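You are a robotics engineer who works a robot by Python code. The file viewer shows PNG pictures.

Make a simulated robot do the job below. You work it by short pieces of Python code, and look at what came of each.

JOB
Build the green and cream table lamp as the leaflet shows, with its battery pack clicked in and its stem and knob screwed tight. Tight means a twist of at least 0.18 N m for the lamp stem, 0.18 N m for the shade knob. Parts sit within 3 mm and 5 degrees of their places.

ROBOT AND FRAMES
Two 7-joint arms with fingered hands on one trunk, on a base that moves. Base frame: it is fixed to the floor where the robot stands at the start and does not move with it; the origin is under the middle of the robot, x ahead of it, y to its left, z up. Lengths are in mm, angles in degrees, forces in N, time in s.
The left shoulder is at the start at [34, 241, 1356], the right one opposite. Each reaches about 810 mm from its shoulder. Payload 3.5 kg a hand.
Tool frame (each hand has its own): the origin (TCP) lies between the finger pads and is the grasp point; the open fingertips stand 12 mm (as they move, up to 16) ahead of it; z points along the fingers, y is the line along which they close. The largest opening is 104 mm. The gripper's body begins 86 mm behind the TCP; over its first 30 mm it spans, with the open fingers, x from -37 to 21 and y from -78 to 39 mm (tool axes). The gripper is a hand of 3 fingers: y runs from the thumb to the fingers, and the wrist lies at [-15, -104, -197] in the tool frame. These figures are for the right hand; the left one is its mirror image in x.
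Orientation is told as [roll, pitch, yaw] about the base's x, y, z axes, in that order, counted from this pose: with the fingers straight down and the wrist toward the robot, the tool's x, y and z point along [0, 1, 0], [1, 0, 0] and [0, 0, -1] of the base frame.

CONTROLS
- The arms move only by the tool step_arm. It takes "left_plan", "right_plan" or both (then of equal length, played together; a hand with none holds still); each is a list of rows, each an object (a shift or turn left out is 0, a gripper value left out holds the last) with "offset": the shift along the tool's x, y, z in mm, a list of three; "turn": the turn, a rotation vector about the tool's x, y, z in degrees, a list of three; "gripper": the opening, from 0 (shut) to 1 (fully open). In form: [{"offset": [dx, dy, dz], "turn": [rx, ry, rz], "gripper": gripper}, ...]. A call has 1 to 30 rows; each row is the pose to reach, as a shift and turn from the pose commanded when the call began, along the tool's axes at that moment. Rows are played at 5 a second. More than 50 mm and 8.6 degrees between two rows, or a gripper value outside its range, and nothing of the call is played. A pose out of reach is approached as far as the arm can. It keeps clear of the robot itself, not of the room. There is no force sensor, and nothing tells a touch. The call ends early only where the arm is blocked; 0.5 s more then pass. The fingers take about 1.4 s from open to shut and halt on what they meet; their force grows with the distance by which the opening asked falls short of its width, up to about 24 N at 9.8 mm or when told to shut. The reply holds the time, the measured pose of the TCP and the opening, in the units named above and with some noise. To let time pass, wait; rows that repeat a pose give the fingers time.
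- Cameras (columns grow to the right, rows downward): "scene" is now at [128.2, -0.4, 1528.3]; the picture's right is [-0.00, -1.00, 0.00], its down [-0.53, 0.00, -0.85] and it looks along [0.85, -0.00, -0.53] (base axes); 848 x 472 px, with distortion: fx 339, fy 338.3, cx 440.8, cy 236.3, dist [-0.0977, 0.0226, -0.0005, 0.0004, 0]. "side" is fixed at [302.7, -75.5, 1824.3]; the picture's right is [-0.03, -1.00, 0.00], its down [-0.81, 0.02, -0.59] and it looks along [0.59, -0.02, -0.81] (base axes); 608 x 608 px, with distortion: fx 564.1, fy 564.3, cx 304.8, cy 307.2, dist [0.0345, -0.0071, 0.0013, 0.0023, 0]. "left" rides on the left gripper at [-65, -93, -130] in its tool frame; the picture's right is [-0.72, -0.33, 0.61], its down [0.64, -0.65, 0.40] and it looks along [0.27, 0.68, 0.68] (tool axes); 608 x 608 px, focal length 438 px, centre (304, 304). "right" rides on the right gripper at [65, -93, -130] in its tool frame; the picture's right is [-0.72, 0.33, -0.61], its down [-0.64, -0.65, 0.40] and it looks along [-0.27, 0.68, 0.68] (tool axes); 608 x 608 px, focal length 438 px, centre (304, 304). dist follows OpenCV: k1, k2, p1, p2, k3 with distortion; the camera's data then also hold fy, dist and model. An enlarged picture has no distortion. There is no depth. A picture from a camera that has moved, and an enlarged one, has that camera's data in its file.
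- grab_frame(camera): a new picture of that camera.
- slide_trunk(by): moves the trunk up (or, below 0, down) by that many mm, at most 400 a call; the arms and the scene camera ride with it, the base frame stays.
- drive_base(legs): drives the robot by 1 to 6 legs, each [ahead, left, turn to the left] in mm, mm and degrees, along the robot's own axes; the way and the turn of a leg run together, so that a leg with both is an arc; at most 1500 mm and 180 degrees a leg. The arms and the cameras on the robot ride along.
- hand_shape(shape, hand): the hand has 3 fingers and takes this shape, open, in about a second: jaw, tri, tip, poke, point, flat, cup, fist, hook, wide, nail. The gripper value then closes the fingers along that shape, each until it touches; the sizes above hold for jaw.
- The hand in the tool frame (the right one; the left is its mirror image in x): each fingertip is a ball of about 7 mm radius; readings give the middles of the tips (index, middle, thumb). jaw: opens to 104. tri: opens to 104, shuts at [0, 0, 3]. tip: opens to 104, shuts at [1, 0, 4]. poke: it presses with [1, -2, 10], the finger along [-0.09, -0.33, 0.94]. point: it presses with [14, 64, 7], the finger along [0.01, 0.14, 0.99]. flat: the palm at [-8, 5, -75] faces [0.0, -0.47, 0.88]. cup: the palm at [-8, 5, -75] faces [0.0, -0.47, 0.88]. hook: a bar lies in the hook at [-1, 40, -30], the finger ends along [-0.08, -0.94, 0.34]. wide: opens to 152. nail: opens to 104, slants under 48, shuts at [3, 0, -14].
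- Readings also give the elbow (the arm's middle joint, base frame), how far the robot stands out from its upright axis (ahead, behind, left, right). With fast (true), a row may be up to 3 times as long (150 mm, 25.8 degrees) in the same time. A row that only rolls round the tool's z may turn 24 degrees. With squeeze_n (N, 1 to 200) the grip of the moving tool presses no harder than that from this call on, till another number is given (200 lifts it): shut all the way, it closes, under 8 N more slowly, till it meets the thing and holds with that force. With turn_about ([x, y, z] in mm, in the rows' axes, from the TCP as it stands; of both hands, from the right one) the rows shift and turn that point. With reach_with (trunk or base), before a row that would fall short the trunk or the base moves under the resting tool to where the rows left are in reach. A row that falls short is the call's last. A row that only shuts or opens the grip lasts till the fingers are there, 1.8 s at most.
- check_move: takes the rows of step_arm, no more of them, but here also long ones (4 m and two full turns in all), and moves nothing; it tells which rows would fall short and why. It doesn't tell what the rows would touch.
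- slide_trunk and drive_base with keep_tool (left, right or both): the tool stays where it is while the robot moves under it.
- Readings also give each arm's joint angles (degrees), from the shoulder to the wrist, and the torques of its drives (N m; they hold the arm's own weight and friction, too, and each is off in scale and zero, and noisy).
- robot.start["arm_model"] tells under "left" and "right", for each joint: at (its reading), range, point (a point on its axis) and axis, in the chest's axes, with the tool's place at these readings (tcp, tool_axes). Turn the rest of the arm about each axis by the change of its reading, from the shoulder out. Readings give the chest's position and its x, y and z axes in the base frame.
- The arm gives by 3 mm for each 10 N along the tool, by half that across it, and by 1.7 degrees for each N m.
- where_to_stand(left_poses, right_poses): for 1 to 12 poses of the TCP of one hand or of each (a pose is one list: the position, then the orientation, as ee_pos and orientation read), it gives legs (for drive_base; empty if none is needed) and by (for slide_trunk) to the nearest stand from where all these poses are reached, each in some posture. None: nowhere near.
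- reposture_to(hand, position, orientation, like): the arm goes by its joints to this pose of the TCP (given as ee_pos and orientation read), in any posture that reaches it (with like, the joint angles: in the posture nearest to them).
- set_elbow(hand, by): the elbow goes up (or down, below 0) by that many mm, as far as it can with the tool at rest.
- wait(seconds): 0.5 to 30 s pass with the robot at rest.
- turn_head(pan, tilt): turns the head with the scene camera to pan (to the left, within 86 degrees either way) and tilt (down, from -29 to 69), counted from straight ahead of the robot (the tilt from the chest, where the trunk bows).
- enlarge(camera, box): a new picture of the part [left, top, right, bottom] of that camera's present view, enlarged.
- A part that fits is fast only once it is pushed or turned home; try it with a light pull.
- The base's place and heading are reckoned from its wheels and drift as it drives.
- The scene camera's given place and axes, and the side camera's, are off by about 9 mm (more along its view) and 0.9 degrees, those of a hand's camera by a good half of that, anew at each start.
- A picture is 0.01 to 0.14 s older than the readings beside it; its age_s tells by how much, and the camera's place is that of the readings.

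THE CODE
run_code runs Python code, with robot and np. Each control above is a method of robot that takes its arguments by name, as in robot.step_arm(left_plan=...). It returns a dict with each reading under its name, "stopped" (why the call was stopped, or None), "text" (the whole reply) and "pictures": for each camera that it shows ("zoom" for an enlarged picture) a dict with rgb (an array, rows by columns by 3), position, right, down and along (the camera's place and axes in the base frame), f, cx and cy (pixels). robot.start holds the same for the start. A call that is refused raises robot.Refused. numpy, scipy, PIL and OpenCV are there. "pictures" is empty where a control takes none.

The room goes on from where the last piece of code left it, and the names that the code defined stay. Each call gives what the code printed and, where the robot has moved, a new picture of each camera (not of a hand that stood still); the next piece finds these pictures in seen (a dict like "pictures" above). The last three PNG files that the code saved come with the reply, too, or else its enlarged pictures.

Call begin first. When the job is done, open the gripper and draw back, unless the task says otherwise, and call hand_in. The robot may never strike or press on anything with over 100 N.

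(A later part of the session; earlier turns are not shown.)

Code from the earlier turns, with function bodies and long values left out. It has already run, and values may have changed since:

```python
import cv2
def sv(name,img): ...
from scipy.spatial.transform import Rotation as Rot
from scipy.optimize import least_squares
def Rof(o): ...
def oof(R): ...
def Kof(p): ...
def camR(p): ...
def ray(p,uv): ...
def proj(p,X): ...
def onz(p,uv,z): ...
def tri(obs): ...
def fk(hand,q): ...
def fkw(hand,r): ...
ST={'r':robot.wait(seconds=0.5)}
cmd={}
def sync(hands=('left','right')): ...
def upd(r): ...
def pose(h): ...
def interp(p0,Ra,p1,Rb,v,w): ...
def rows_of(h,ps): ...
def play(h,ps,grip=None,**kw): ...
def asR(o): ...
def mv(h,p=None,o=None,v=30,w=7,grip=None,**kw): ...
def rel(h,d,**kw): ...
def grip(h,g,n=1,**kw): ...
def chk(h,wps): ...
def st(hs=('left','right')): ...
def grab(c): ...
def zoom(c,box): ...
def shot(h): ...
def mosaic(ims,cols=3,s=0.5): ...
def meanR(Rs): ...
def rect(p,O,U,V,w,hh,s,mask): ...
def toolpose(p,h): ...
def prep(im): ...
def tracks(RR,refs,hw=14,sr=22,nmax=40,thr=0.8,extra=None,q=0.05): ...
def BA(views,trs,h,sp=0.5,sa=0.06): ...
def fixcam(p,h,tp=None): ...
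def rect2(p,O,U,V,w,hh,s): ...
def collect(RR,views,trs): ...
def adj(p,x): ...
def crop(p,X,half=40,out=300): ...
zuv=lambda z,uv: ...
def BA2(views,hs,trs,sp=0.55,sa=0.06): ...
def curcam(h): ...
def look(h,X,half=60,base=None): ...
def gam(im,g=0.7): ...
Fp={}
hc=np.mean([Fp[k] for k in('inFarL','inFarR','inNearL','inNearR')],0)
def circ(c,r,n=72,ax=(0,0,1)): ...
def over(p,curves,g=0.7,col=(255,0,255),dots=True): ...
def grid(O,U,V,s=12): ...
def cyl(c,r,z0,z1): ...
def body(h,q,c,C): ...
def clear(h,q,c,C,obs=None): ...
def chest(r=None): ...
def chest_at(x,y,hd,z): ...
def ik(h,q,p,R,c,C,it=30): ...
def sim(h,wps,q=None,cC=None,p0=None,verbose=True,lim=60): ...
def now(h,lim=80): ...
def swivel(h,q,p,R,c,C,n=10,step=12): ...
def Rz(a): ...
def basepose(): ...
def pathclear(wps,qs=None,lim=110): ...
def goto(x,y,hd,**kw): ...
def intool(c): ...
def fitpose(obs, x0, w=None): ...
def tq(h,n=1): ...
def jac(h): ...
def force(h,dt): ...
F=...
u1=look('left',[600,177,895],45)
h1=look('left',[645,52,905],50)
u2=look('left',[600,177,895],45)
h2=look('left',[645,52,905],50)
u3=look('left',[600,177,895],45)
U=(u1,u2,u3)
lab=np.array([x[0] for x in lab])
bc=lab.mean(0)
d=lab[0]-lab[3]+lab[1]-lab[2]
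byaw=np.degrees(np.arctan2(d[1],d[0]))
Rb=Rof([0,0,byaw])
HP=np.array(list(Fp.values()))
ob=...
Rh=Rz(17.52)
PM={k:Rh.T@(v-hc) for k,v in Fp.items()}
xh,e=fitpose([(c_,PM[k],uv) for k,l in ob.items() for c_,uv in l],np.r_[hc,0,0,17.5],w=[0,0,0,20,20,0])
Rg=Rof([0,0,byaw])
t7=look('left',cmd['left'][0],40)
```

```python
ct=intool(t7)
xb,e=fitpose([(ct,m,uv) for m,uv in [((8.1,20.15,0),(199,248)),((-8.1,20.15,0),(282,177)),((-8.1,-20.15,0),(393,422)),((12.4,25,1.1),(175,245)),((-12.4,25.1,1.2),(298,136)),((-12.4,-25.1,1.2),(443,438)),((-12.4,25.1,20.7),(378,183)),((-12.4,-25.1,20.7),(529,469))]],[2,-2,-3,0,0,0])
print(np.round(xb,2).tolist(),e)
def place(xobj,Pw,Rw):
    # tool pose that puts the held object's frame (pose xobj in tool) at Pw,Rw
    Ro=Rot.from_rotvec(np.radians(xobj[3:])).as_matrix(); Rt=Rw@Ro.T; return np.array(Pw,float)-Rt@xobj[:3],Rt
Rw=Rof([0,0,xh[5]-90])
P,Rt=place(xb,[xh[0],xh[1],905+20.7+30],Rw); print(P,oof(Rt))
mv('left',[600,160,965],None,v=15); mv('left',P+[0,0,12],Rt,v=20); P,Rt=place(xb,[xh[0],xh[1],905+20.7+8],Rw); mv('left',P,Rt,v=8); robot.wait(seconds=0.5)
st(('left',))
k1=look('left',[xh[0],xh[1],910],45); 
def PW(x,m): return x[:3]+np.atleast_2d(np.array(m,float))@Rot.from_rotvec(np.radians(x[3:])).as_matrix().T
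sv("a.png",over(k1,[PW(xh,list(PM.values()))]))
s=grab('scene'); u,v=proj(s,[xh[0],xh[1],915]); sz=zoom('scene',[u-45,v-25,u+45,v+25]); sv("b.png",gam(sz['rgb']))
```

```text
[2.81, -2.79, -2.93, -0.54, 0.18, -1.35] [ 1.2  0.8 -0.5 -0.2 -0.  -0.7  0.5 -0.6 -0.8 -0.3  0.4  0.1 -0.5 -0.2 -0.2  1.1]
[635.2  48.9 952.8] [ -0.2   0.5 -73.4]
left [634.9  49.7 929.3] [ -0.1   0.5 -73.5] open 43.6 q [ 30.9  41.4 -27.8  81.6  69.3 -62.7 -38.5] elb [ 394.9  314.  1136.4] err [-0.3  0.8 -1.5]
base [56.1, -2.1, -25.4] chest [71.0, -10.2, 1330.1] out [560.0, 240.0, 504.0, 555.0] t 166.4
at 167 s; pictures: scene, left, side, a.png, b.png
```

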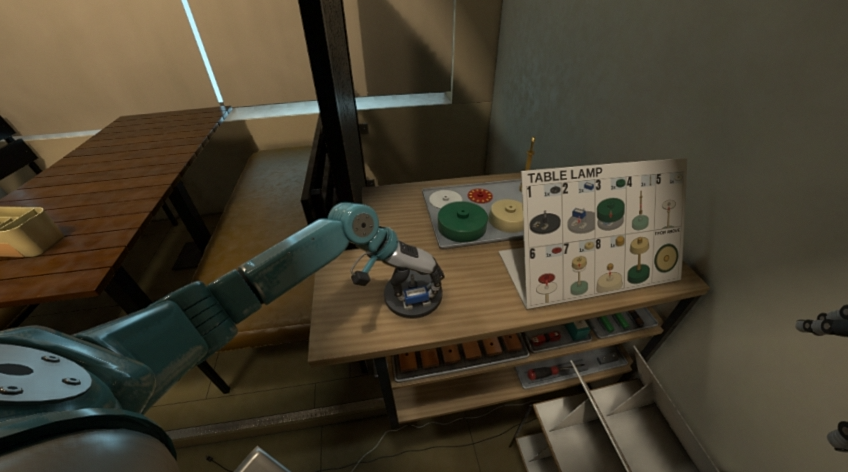

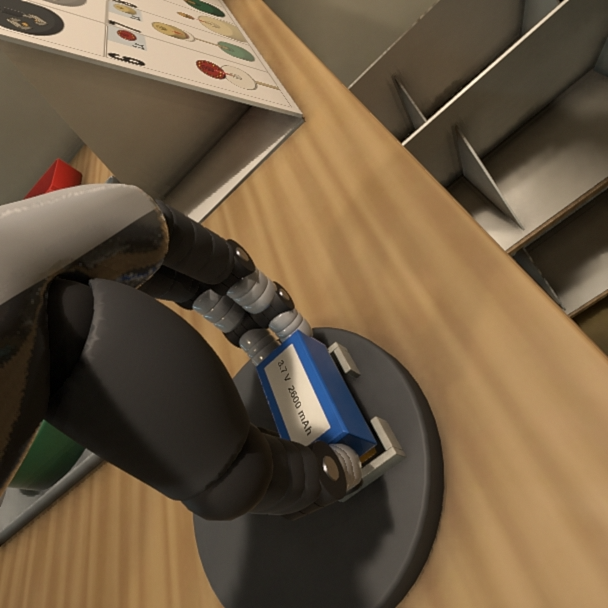

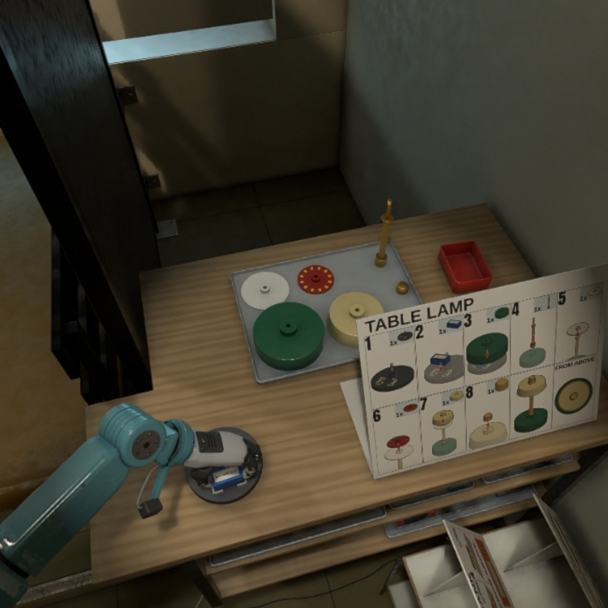

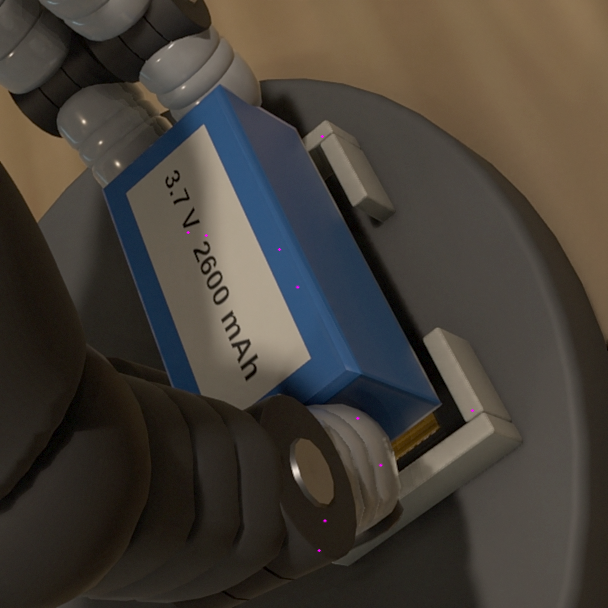

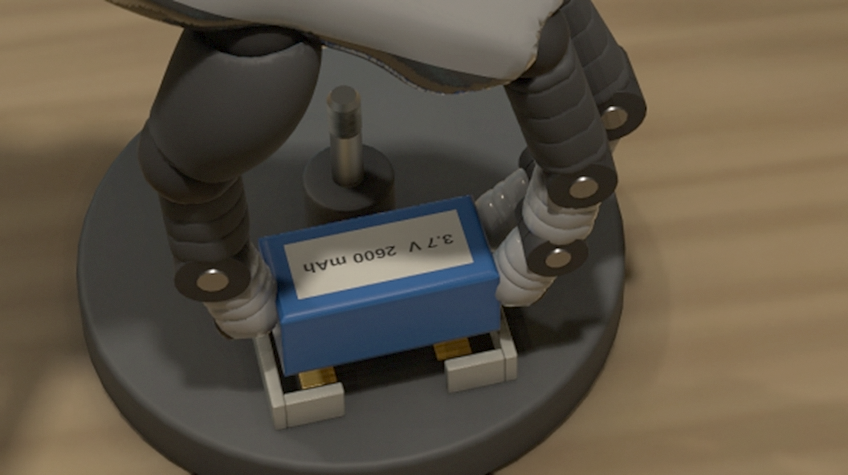

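```python
print({k:np.round(v,1).tolist() for k,v in PM.items()})
tp,tR=k1['tool']
Bw=lambda m,dx=np.zeros(3): tp+tR@(PW(xb,m)[0])
hand_h=[((-13.2,-25.6,0),(319,142)),((-13.2,25.6,0),(467,421))]
sc_h=[((-13.2,25.6,0),(285,394)),((-13.2,-25.6,0),(503,349)),(PM['stud'],(344,95))]
sc_b=[((8.1,-20.15,0),(283,244)),((8.1,20.15,0),(456,209)),((-8.1,20.15,0),(474,263)),((-8.1,-20.15,0),(297,299)),((-12.4,-25.1,20.7),(286,375)),((-12.4,25.1,20.7),(501,330))]
hand_b=[((8.1,20.15,0),(125,194)),((-8.1,20.15,0),(205,125)),((-8.1,-20.15,0),(311,358)),((-12.4,-25.1,20.7),(441,404)),((-12.4,25.1,20.7),(297,130))]
print([proj(k1,Bw(m))-uv for m,uv in hand_b])
def f(x):
    X=np.r_[x[:3],0,0,x[3]]; c=adj(sz,x[4:10])
    e=[proj(k1,PW(X,m))-uv for m,uv in hand_h]+[(proj(c,PW(X,m))-uv)*(0.4 if i==2 else 1) for i,(m,uv) in enumerate(sc_h)]+[proj(c,Bw(m))-uv for m,uv in sc_b]
    return np.r_[np.concatenate(e),x[4:7]/9,x[7:10]/0.9,(x[2]-904.5)/1.0,(x[3]-17.8)/0.5]
s=least_squares(f,np.r_[xh[:3],xh[5],np.zeros(6)]); print(np.round(s.x,2).tolist(),s.fun)
bb=Bw((0,0,20.7)); print('battery bottom centre',bb,'yaw',oof(tR@Rot.from_rotvec(np.radians(xb[3:])).as_matrix()), 'holder-bat',s.x[:3]-bb)
dfix=s.x[:3]-bb
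```

```text
{'stud': [34.4, 0.1, 43.0], 'outFarL': [16.0, 28.5, -0.0], 'outFarR': [16.0, -28.4, 0.3], 'inFarL': [13.3, 25.7, 0.1], 'inFarR': [13.1, -25.5, 0.1], 'inNearL': [-13.3, 25.5, -0.1], 'inNearR': [-13.1, -25.8, -0.2], 'padL_a': [6.1, 20.1, -8.6], 'padR_a': [6.0, -12.2, -8.6], 'padR_b': [6.0, -20.0, -8.4], 'padL_b': [6.2, 12.2, -8.6]}
[array([ 1.9, -1.3]), array([-0.5, -1. ]), array([-0.2, -0.7]), array([-0.6, -0.2]), array([-1. , -0.3])]
[638.52, 52.62, 904.34, 17.5, 1.13, -8.3, 8.32, -0.23, -0.79, 0.03] [ 1.1  1.1 -0.7 -1.5 -0.9  0.  -0.2 -0.5 -0.1 -0.1  1.   0.3  1.  -0.2 -0.7 -0.7  0.6  0.1 -0.7  1.  -0.1 -0.1  0.1 -0.9  0.9 -0.3 -0.9  0.  -0.2
 -0.6]
battery bottom centre [637.6  52.2 911.3] yaw [  0.1  -0.1 -72.1] holder-bat [ 1.   0.4 -7. ]
at 167 s; pictures: none, as the robot has not moved
```

```python
def descend(h,dz,step=1.0,fmax=4,t0=None,n=1,verbose=True):
    t0=tq(h,3) if t0 is None else t0; done=0; Fz=np.zeros(3)
    while done<dz-1e-6:
        s_=min(step,dz-done); rel(h,[0,0,-s_]); done+=s_
        Fz=force(h,tq(h,n)-t0)
        if verbose: print(round(done,1),'cmd z',round(cmd[h][0][2],1),'at',(pose(h)[0]+fkw(h,ST['r'])[0])/2,'F',Fz)
        if -Fz[2]>fmax: break
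    return t0,Fz
mv('left',cmd['left'][0]+[1.0,0.4,-4],Rz(-0.3)@cmd['left'][1],v=4)
t0,Fz=descend('left',9,step=1.5,fmax=4,n=2)
k2=look('left',[xh[0],xh[1],910],45); sv("a.png",gam(k2['rgb']))
def szoom(X,half=45,cam='scene'):
    s=grab(cam); u,v=proj(s,X); hh=half*472/848 if cam=='scene' else half
    return zoom(cam,[u-half,v-hh,u+half,v+hh])
sz2=szoom([xh[0],xh[1],915]); sv("b.png",gam(sz2['rgb']))
```

```text
1.5 cmd z 925.3 at [636.4  49.3 923.6] F [ 0.5 -0.9 -1. ]
3.0 cmd z 923.8 at [636.9  49.3 922.3] F [ 0.4 -0.7 -0.9]
4.5 cmd z 922.3 at [636.3  49.5 921.5] F [-0.  -0.2 -0.9]
6.0 cmd z 920.8 at [636.4  49.7 920.2] F [ 0.3 -0.8 -1.1]
7.5 cmd z 919.3 at [636.7  49.1 917.9] F [ 0.1 -0.1 -0.5]
9.0 cmd z 917.8 at [636.9  49.7 916.8] F [-0.  -0.8 -1.6]
at 175 s; pictures: scene, left, side, a.png, b.png
```

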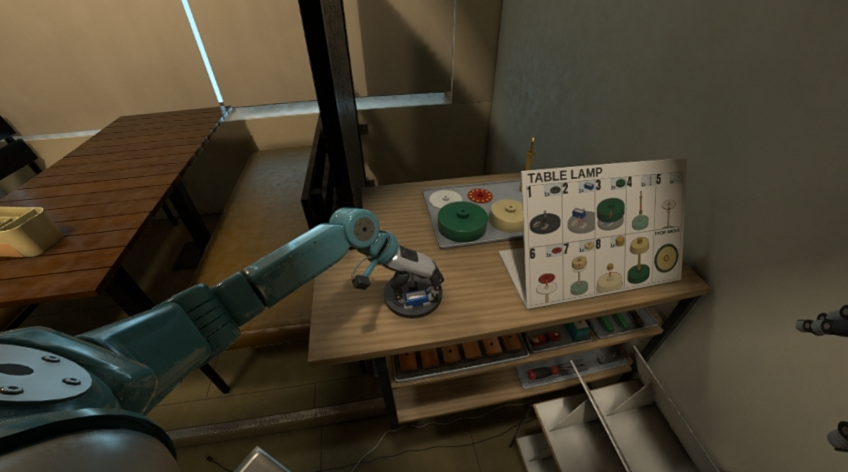

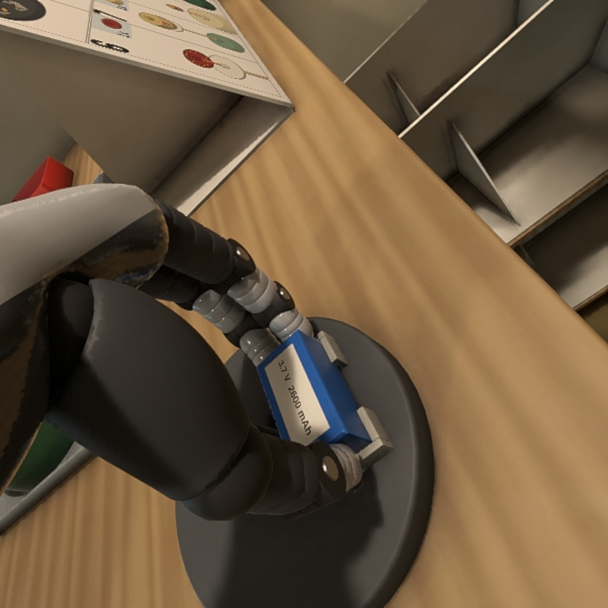

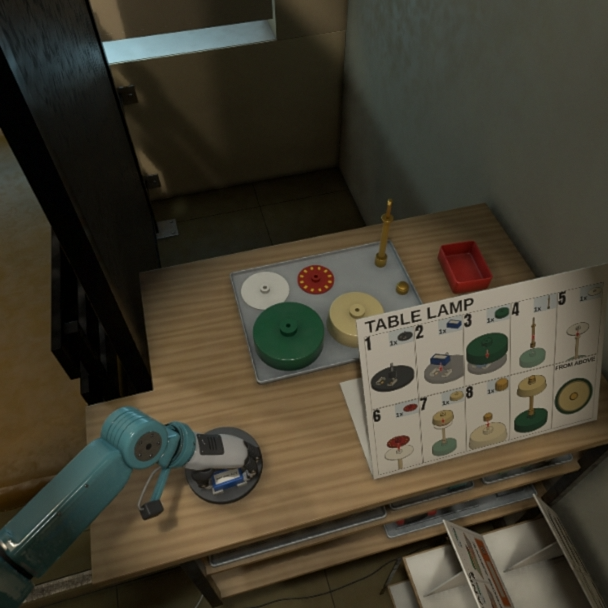

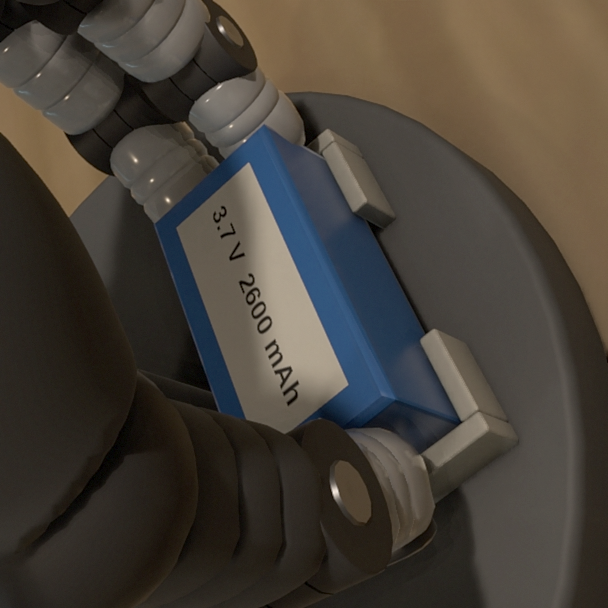

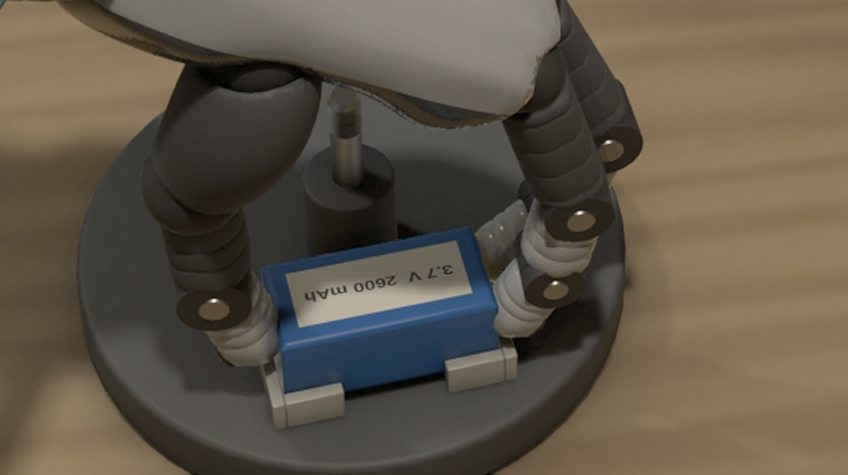

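```python
t0,Fz=descend('left',4,step=1.0,fmax=4,n=2,t0=t0)
rel('left',[0,0,1]); grip('left',0.62); rel('left',[0,0,35],v=12); robot.wait(seconds=0.5)
k3=look('left',[xh[0],xh[1],910],45); sv("a.png",gam(k3['rgb']))
sz3=szoom([xh[0],xh[1],915]); sv("b.png",gam(sz3['rgb']))
```

```text
1.0 cmd z 916.8 at [636.2  48.4 915.3] F [-0.7 -0.2 -2. ]
2.0 cmd z 915.8 at [636.2  48.6 915. ] F [-0.4 -0.4 -3.4]
3.0 cmd z 914.8 at [636.4  48.  914.7] F [-0.3 -0.2 -4.8]
at 181 s; pictures: scene, left, side, a.png, b.png
```

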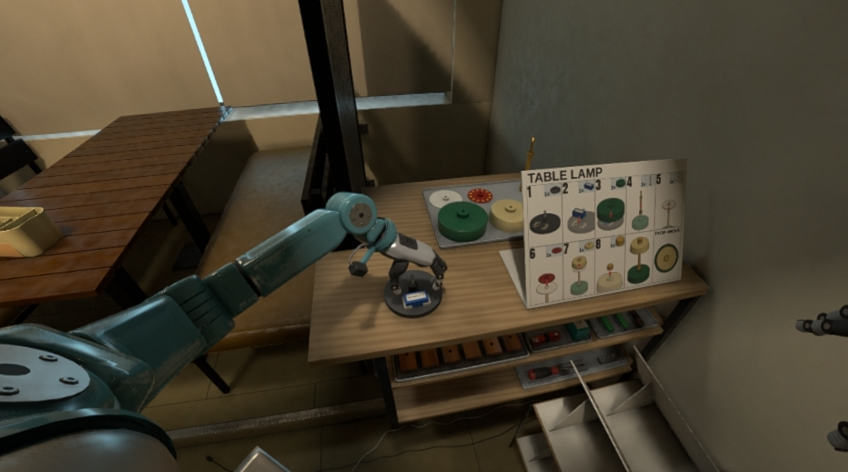

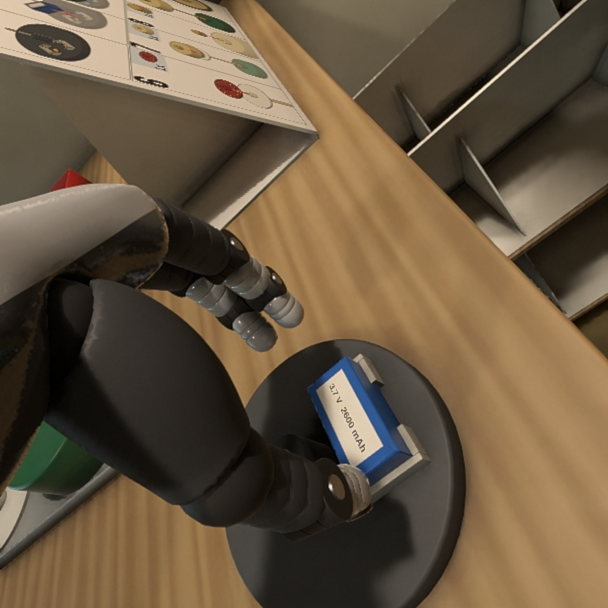

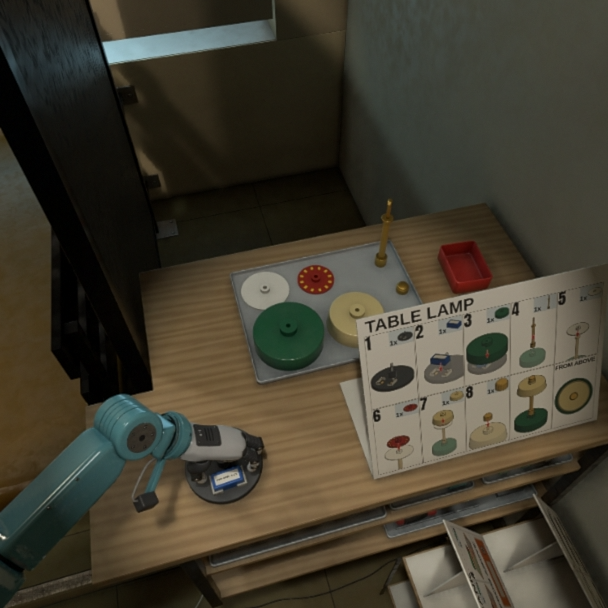

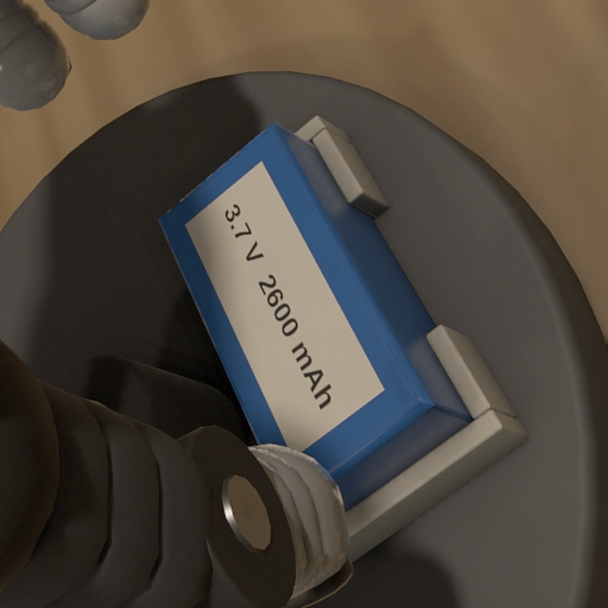

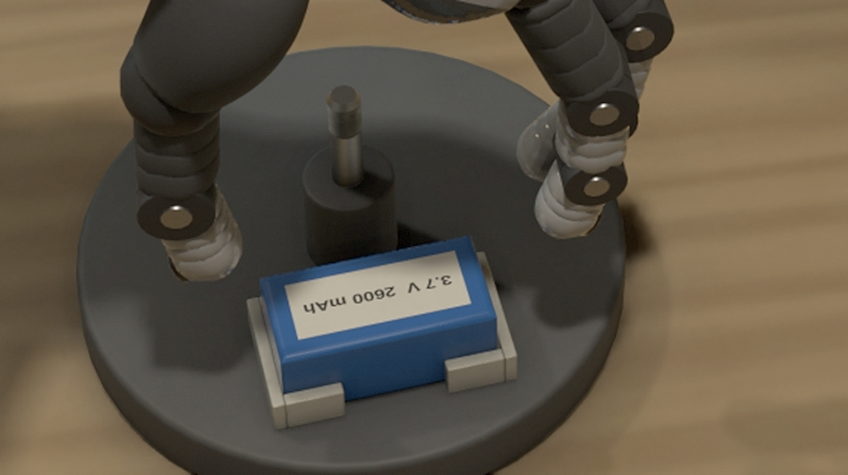

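```python
grip('left',0.0,squeeze_n=20); print(ST['r']['left_fingertips'])
Rp=Rof([0,0,-72.5]); Pp=np.array([638.5,52.3,0])-Rp[:,0]*2.5
mv('left',[Pp[0],Pp[1],932],Rp,v=8)
t0,Fz=descend('left',22,step=1.5,fmax=24,n=2)
sz4=szoom([xh[0],xh[1],915]); sv("a.png",gam(sz4['rgb'])); print(ST['r']['left_fingertips'])
rel('left',[0,0,40],v=10); sz5=szoom([xh[0],xh[1],915]); sv("b.png",gam(sz5['rgb']))
```

```text
[[-5.3, 2.9, 3.8], [11.4, 2.1, 3.3], [0.2, -6.2, 2.4]]
1.5 cmd z 930.5 at [637.9  51.9 928.4] F [ 0.3 -0.8 -1. ]
3.0 cmd z 929.0 at [636.9  52.1 928.2] F [-0.2 -0.1 -0.8]
4.5 cmd z 927.5 at [637.8  50.9 929.1] F [ 0.4 -0.8 -5.2]
6.0 cmd z 926.0 at [637.6  50.8 928.9] F [-1.  -0.5 -5.4]
7.5 cmd z 924.5 at [637.9  51.4 929.7] F [-0.6 -0.2 -9.3]
9.0 cmd z 923.0 at [637.9  51.6 929.5] F [ -0.3   0.1 -10.4]
10.5 cmd z 921.5 at [638.5  51.3 928. ] F [  0.   -0.3 -13.7]
12.0 cmd z 920.0 at [638.7  51.  928. ] F [  0.7  -1.  -16. ]
13.5 cmd z 918.5 at [637.4  50.5 928.5] F [  1.4  -1.  -19.2]
15.0 cmd z 917.0 at [637.3  50.6 929. ] F [  2.4  -2.8 -21.8]
16.5 cmd z 915.5 at [636.9  50.6 928.7] F [  2.3  -2.  -22.6]
18.0 cmd z 914.0 at [637.1  49.8 928.3] F [  3.1  -2.9 -26.7]
[[-5.9, 0.3, 3.5], [11.5, 0.7, 2.1], [2.2, -3.8, 1.6]]
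at 198 s; pictures: scene, left, side, a.png, b.png
```

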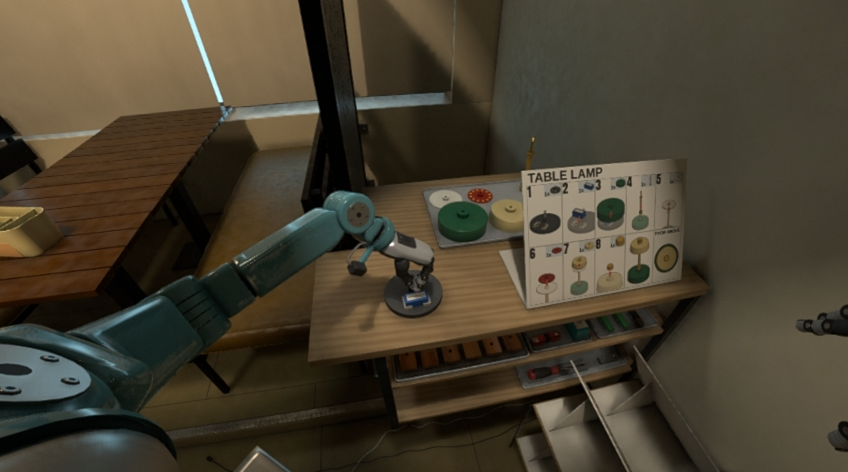

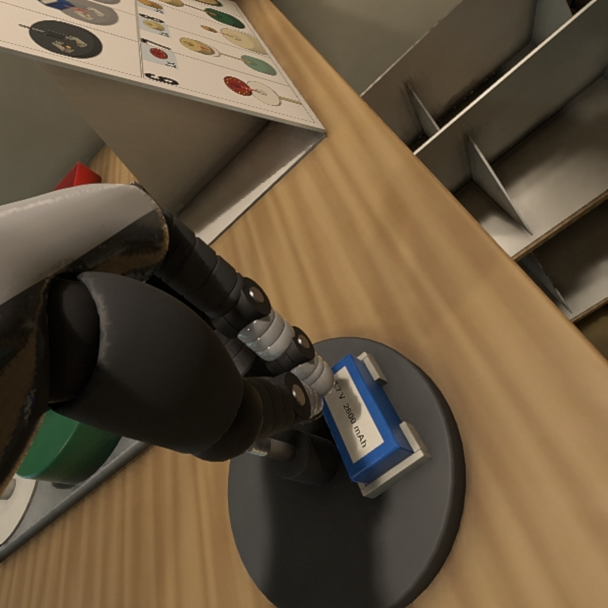

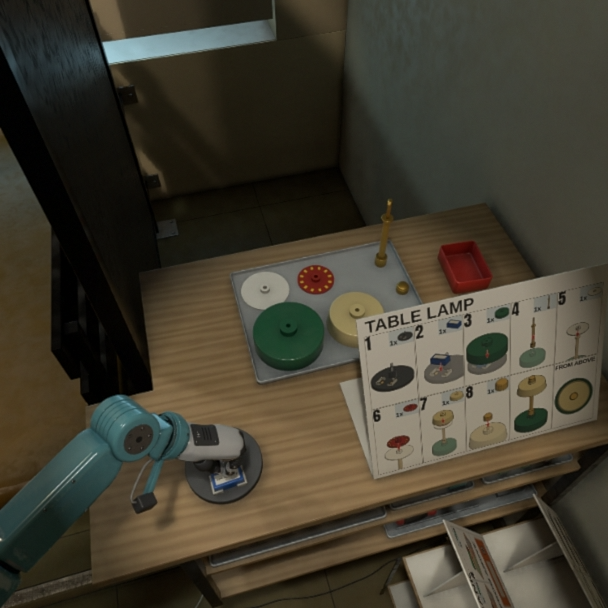

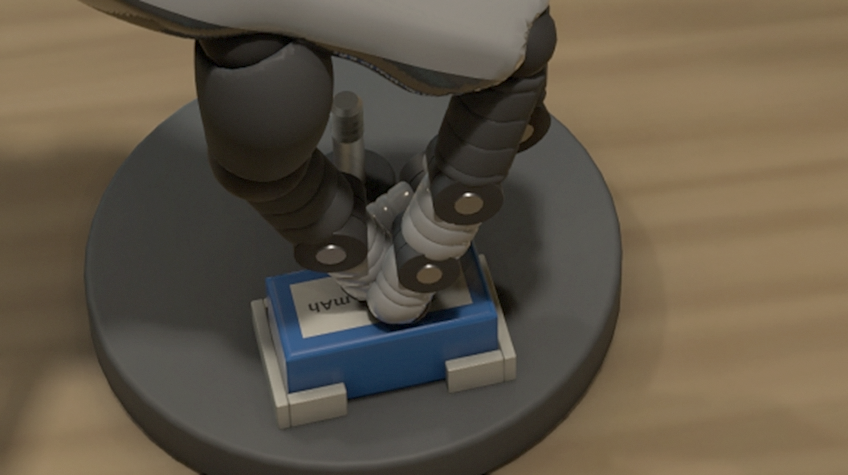

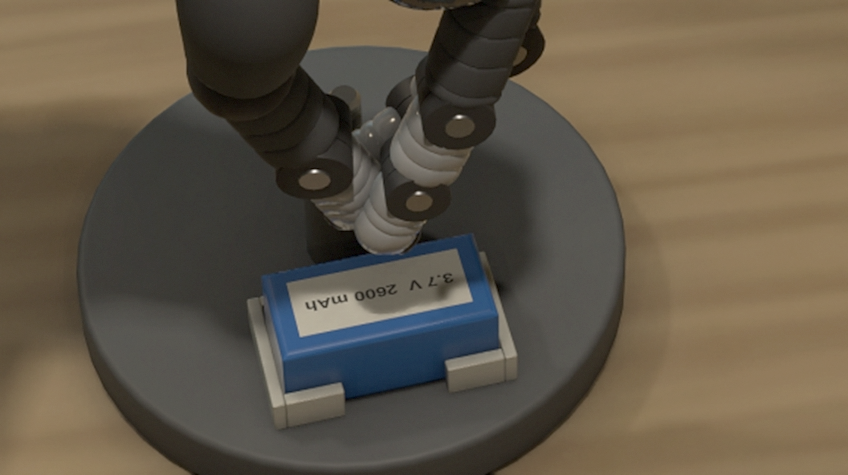

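```python
grip('left',0.62)
mv('left',[636.4,50.2,925],Rof([0,0,-72.5]),v=10); mv('left',[636.4,50.2,917.5],None,v=5)
grip('left',0.0,squeeze_n=10); t0=tq('left',3); sa=szoom([xh[0],xh[1],915])
for i in range(3):
    rel('left',[0,0,1.7]); print(pose('left')[0],force('left',tq('left',3)-t0))
sb=szoom([xh[0],xh[1],915]); sv("a.png",gam(sa['rgb'])); sv("b.png",gam(sb['rgb']))
```

```text
[637.   48.8 916.3] [-0.2  0.2  2.2]
[635.5  49.4 919.6] [ 0.5 -0.9  0.3]
[636.6  50.5 921.5] [ 0.2 -0.9  0.7]
at 208 s; pictures: scene, left, side, a.png, b.png
```

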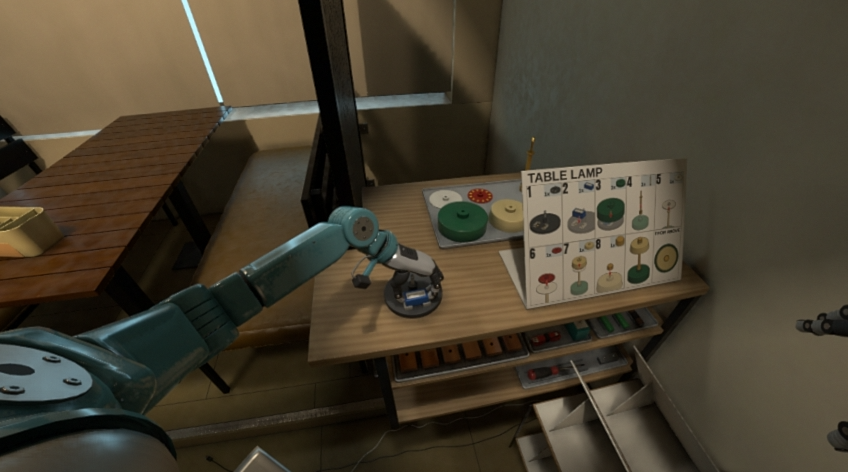

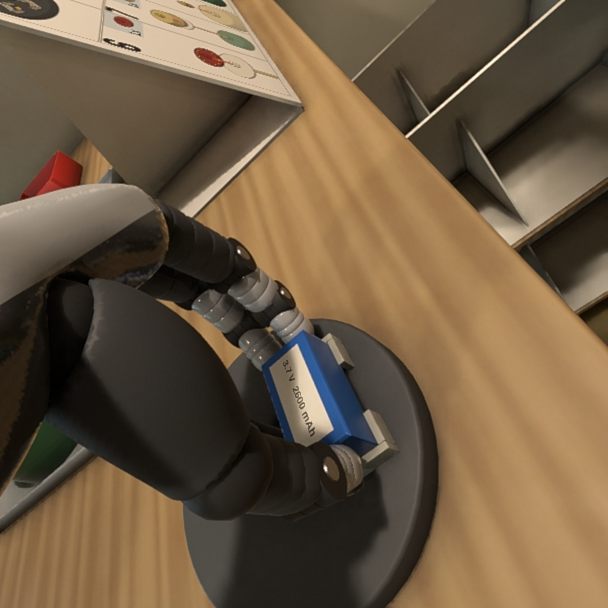

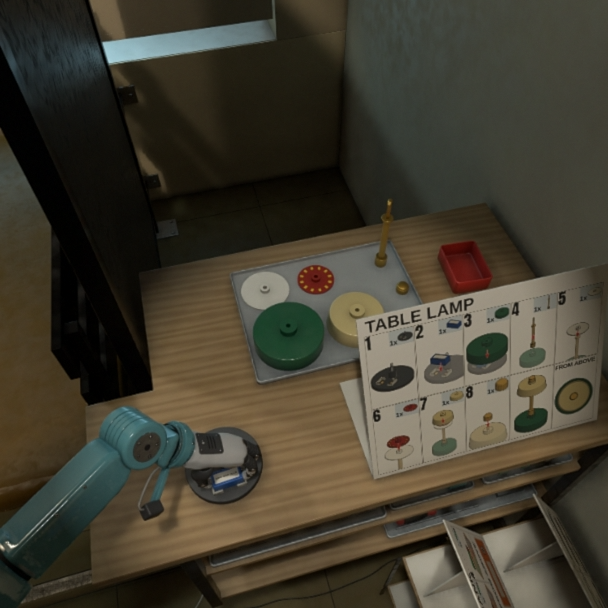

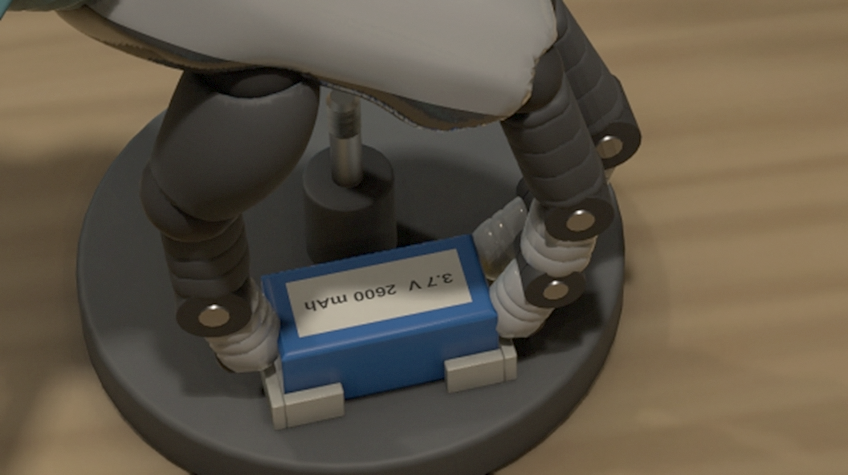

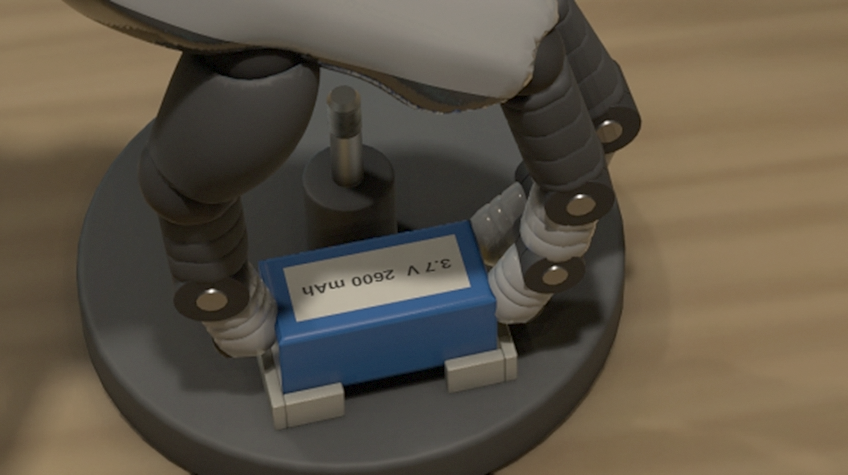

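```python
BOX=[270,310,420,490]
def hz(): return zoom('left',[270,320,430,480])['rgb']
def shift(a,b,box,sr=40):
    x0,y0,x1,y1=box; A=cv2.GaussianBlur(cv2.cvtColor(a,cv2.COLOR_RGB2GRAY).astype(np.float32),(0,0),1);B=cv2.GaussianBlur(cv2.cvtColor(b,cv2.COLOR_RGB2GRAY).astype(np.float32),(0,0),1)
    X0=max(0,x0-sr);Y0=max(0,y0-sr); C=cv2.matchTemplate(B[Y0:y1+sr,X0:x1+sr],A[y0:y1,x0:x1],cv2.TM_CCOEFF_NORMED); j,i=np.unravel_index(np.argmax(C),C.shape)
    dx=dy=0
    if 0<i<C.shape[1]-1: dx=0.5*(C[j,i-1]-C[j,i+1])/(C[j,i-1]-2*C[j,i]+C[j,i+1])
    if 0<j<C.shape[0]-1: dy=0.5*(C[j-1,i]-C[j+1,i])/(C[j-1,i]-2*C[j,i]+C[j+1,i])
    return np.array([X0+i+dx-x0,Y0+j+dy-y0])
ref=hz(); sv("a.png",gam(ref))
LB=(50,190,190,440); WB=(375,345,500,520)
def meas(tag):
    Fz=force('left',tq('left',4)-t0); im=hz(); a=shift(ref,im,LB); b=shift(ref,im,WB)
    print(tag,'cmd',round(cmd['left'][0][2],1),'F',Fz,'label',a,'wall',b,'rel',b-a); return Fz
t0=tq('left',5)
for i in range(12):
    rel('left',[0,0,-0.8]); Fz=meas(i)
    if Fz[2]<-9: break
sv("b.png",gam(hz()))
```

```text
0 cmd 921.8 F [-1.7  2.1 -0.7] label [-1.7 -2.1] wall [-7.8 -2. ] rel [-6.   0.2]
1 cmd 921.0 F [-1.3  2.3 -0.8] label [-1.7 -2.5] wall [-9.3 -4.2] rel [-7.7 -1.7]
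2 cmd 920.2 F [-1.1  2.4 -0.8] label [-1.4 -2.6] wall [-12.4  -6.2] rel [-10.9  -3.6]
3 cmd 919.4 F [-0.9  2.3 -0.9] label [-0.7 -3.7] wall [-15.6  -8.6] rel [-14.9  -5. ]
4 cmd 918.6 F [-0.2  0.6 -0.6] label [2.1 0.9] wall [-23.7  -9.9] rel [-25.8 -10.9]
5 cmd 917.8 F [-0.5  2.6 -1.5] label [ 1.7 -1. ] wall [-26.4 -14. ] rel [-28. -13.]
6 cmd 917.0 F [-0.3  1.  -3.2] label [1.3 1.8] wall [-26.9 -11.6] rel [-28.2 -13.4]
7 cmd 916.2 F [-0.3  0.7 -4.3] label [1.9 4.2] wall [-27.1  -9.2] rel [-29.  -13.4]
8 cmd 915.4 F [-0.2  1.1 -6.3] label [1.2 1.6] wall [-25.7 -15.2] rel [-26.8 -16.8]
9 cmd 914.6 F [-1.   1.2 -5.3] label [1.1 1.6] wall [-25.7 -15.1] rel [-26.9 -16.7]
10 cmd 913.8 F [-1.3  1.5 -7. ] label [0.1 0.9] wall [-27.4 -15.1] rel [-27.5 -16. ]
11 cmd 913.0 F [-1.1  1.4 -7.3] label [-0.   0.7] wall [-27.4 -15.3] rel [-27.4 -16. ]
at 233 s; pictures: scene, left, side, a.png, b.png
```

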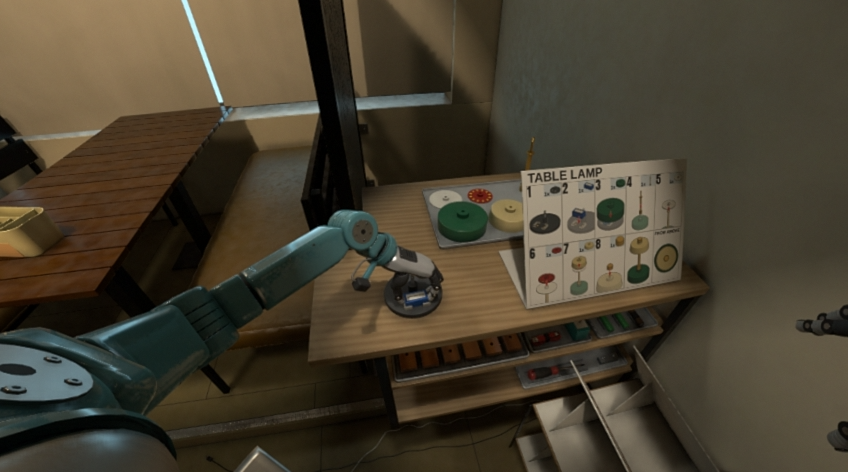

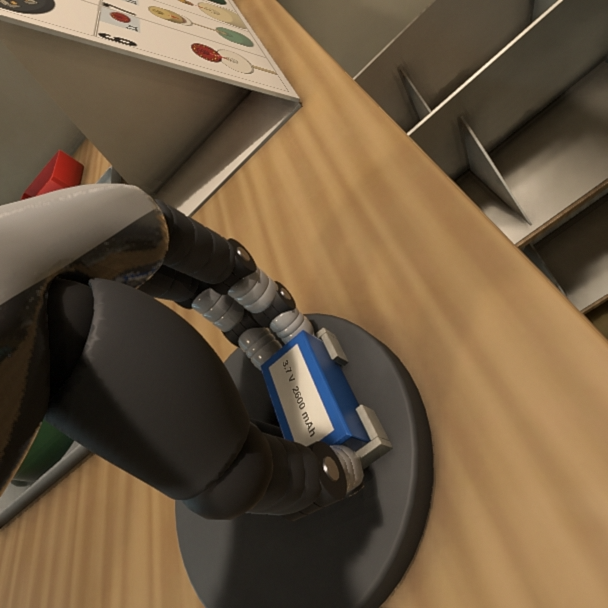

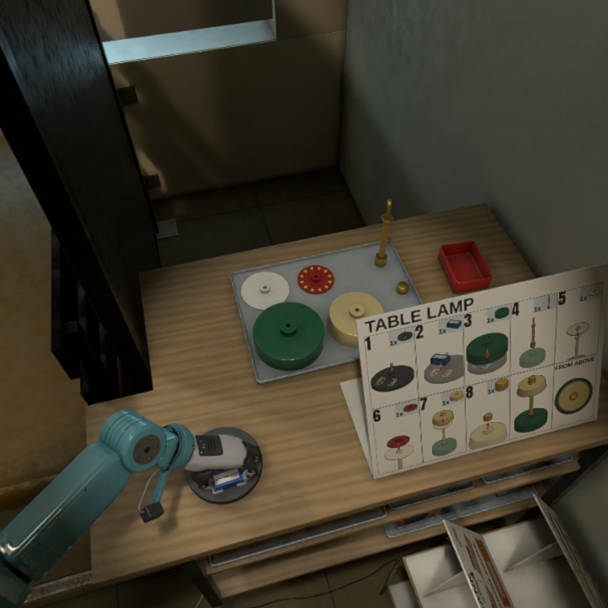

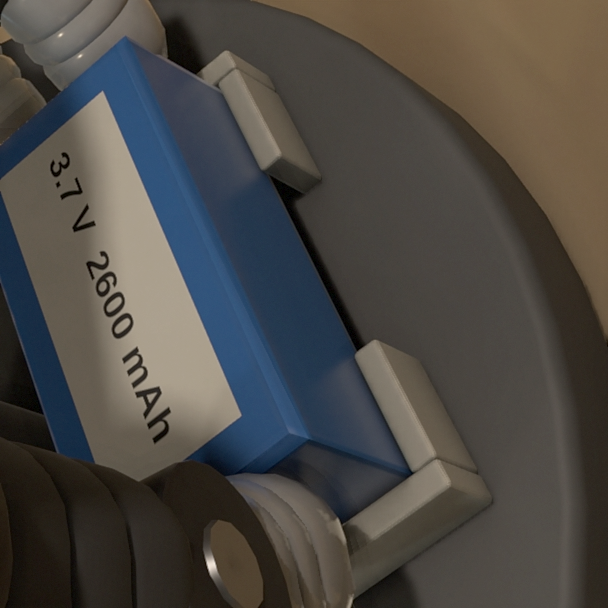

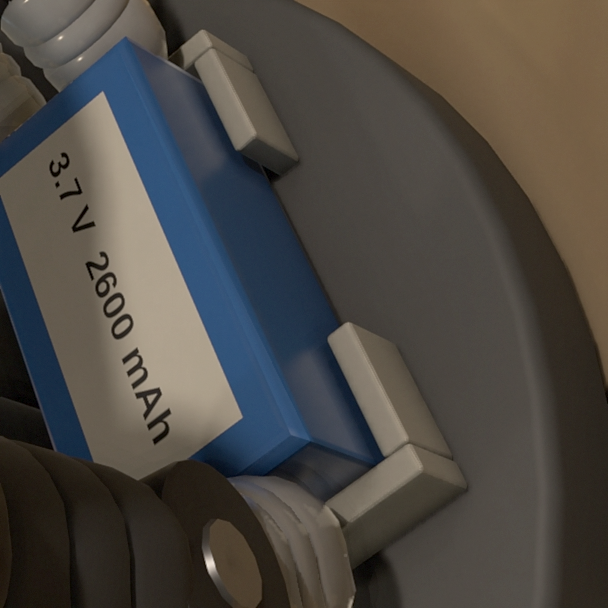

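```python
for z in (915,917,917.7,918.2,918.6,919.0):
    mv('left',np.r_[cmd['left'][0][:2],z]); Fz=meas(z)
    if Fz[2]>1.4: break
```

```text
915 cmd 915.0 F [-1.8  1.6 -4.7] label [ 0.7 -0.9] wall [-27.7 -16.5] rel [-28.4 -15.6]
917 cmd 917.0 F [-0.6  1.4 -3.2] label [ 1.2 -2.4] wall [-28.7 -14.7] rel [-29.9 -12.3]
917.7 cmd 917.7 F [-0.5  0.8 -1.5] label [ 1.2 -1.6] wall [-26.6 -12.4] rel [-27.8 -10.8]
918.2 cmd 918.2 F [-1.4  0.6 -2.6] label [-1.   0.3] wall [-22.6 -12.2] rel [-21.6 -12.4]
918.6 cmd 918.6 F [-1.5  0.7 -2.3] label [-1.   0.2] wall [-22.8 -12. ] rel [-21.9 -12.2]
919.0 cmd 919.0 F [-0.5  1.  -0.4] label [-0.6 -0.6] wall [-24.4 -11.7] rel [-23.8 -11.1]
at 244 s; pictures: scene, side, 493_zoom.png, 498_zoom.png, 503_zoom.png
```

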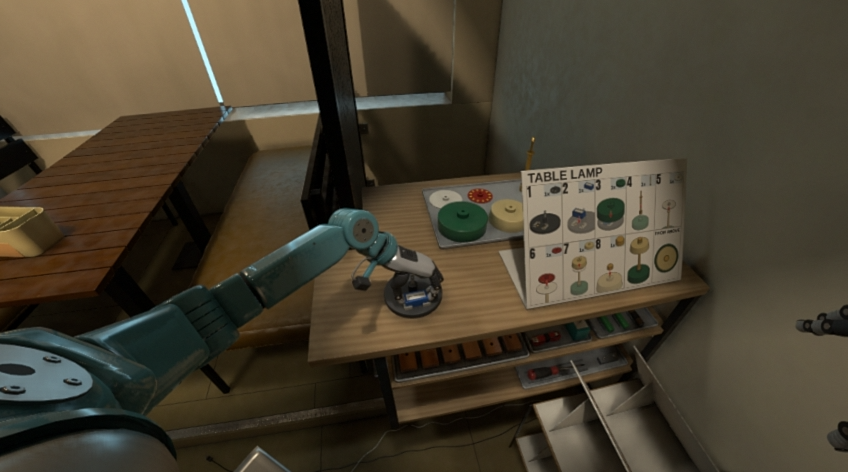

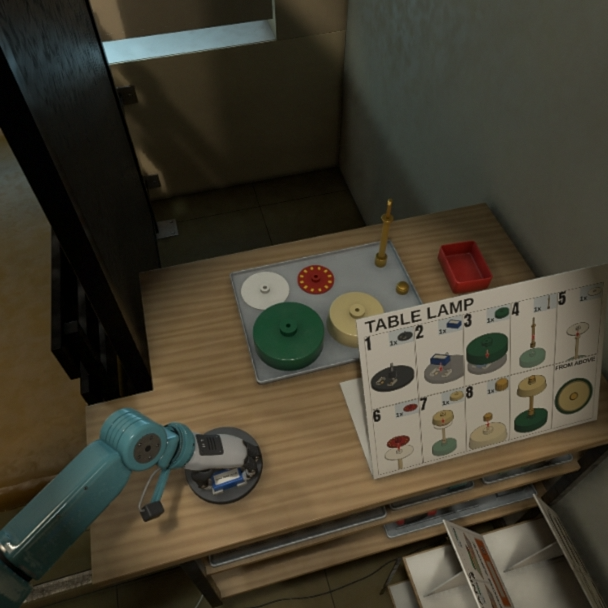

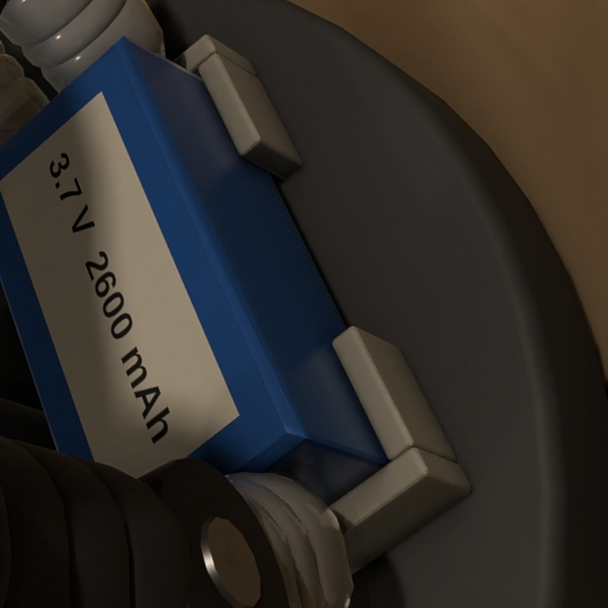

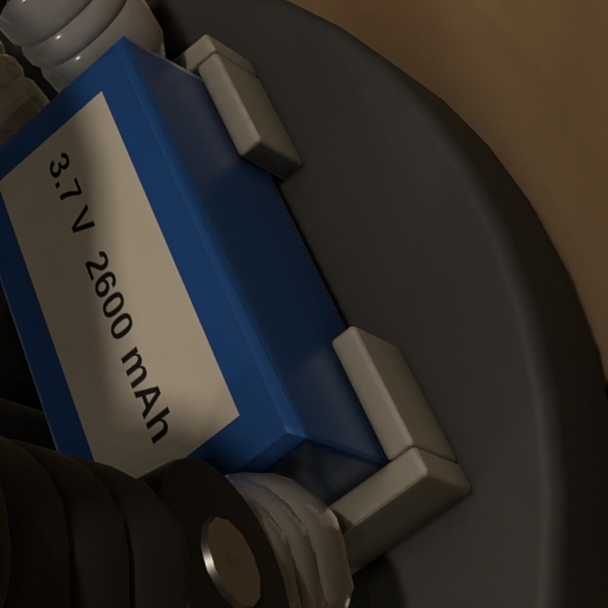

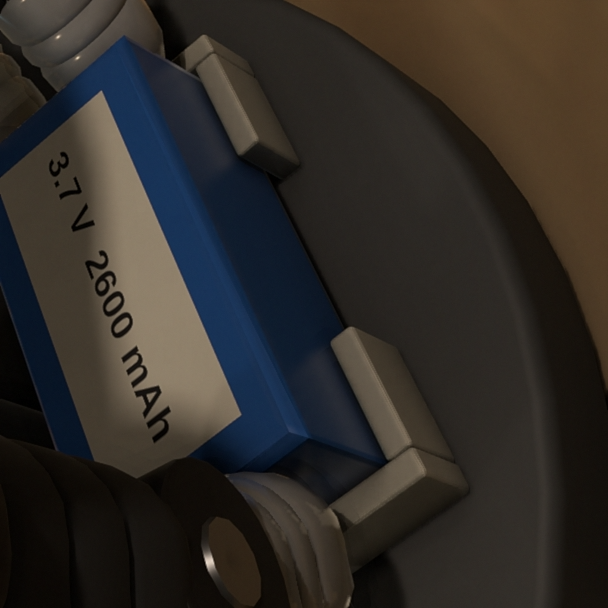

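```python
for z in (919.5,920,920.5,921,921.5):
    mv('left',np.r_[cmd['left'][0][:2],z]); Fz=meas(z)
sv("a.png",gam(hz()))
```

```text
919.5 cmd 919.5 F [-0.2  0.7  0.6] label [-0.7 -0. ] wall [-19.2  -9.2] rel [-18.6  -9.2]
920 cmd 920.0 F [-0.3  0.5  0.6] label [-0.6  0.3] wall [-14.5  -6.9] rel [-13.9  -7.2]
920.5 cmd 920.5 F [-0.3  2.  -0.2] label [-1.5 -2.4] wall [-15.1 -10.9] rel [-13.7  -8.5]
921 cmd 921.0 F [-0.3  1.   0.5] label [-0.8 -0.9] wall [-10.4  -7.9] rel [-9.5 -7. ]
921.5 cmd 921.5 F [-0.7  2.4  0.5] label [-1.  -1.9] wall [-5.8 -9.4] rel [-4.8 -7.5]
at 254 s; pictures: scene, left, side, a.png
```

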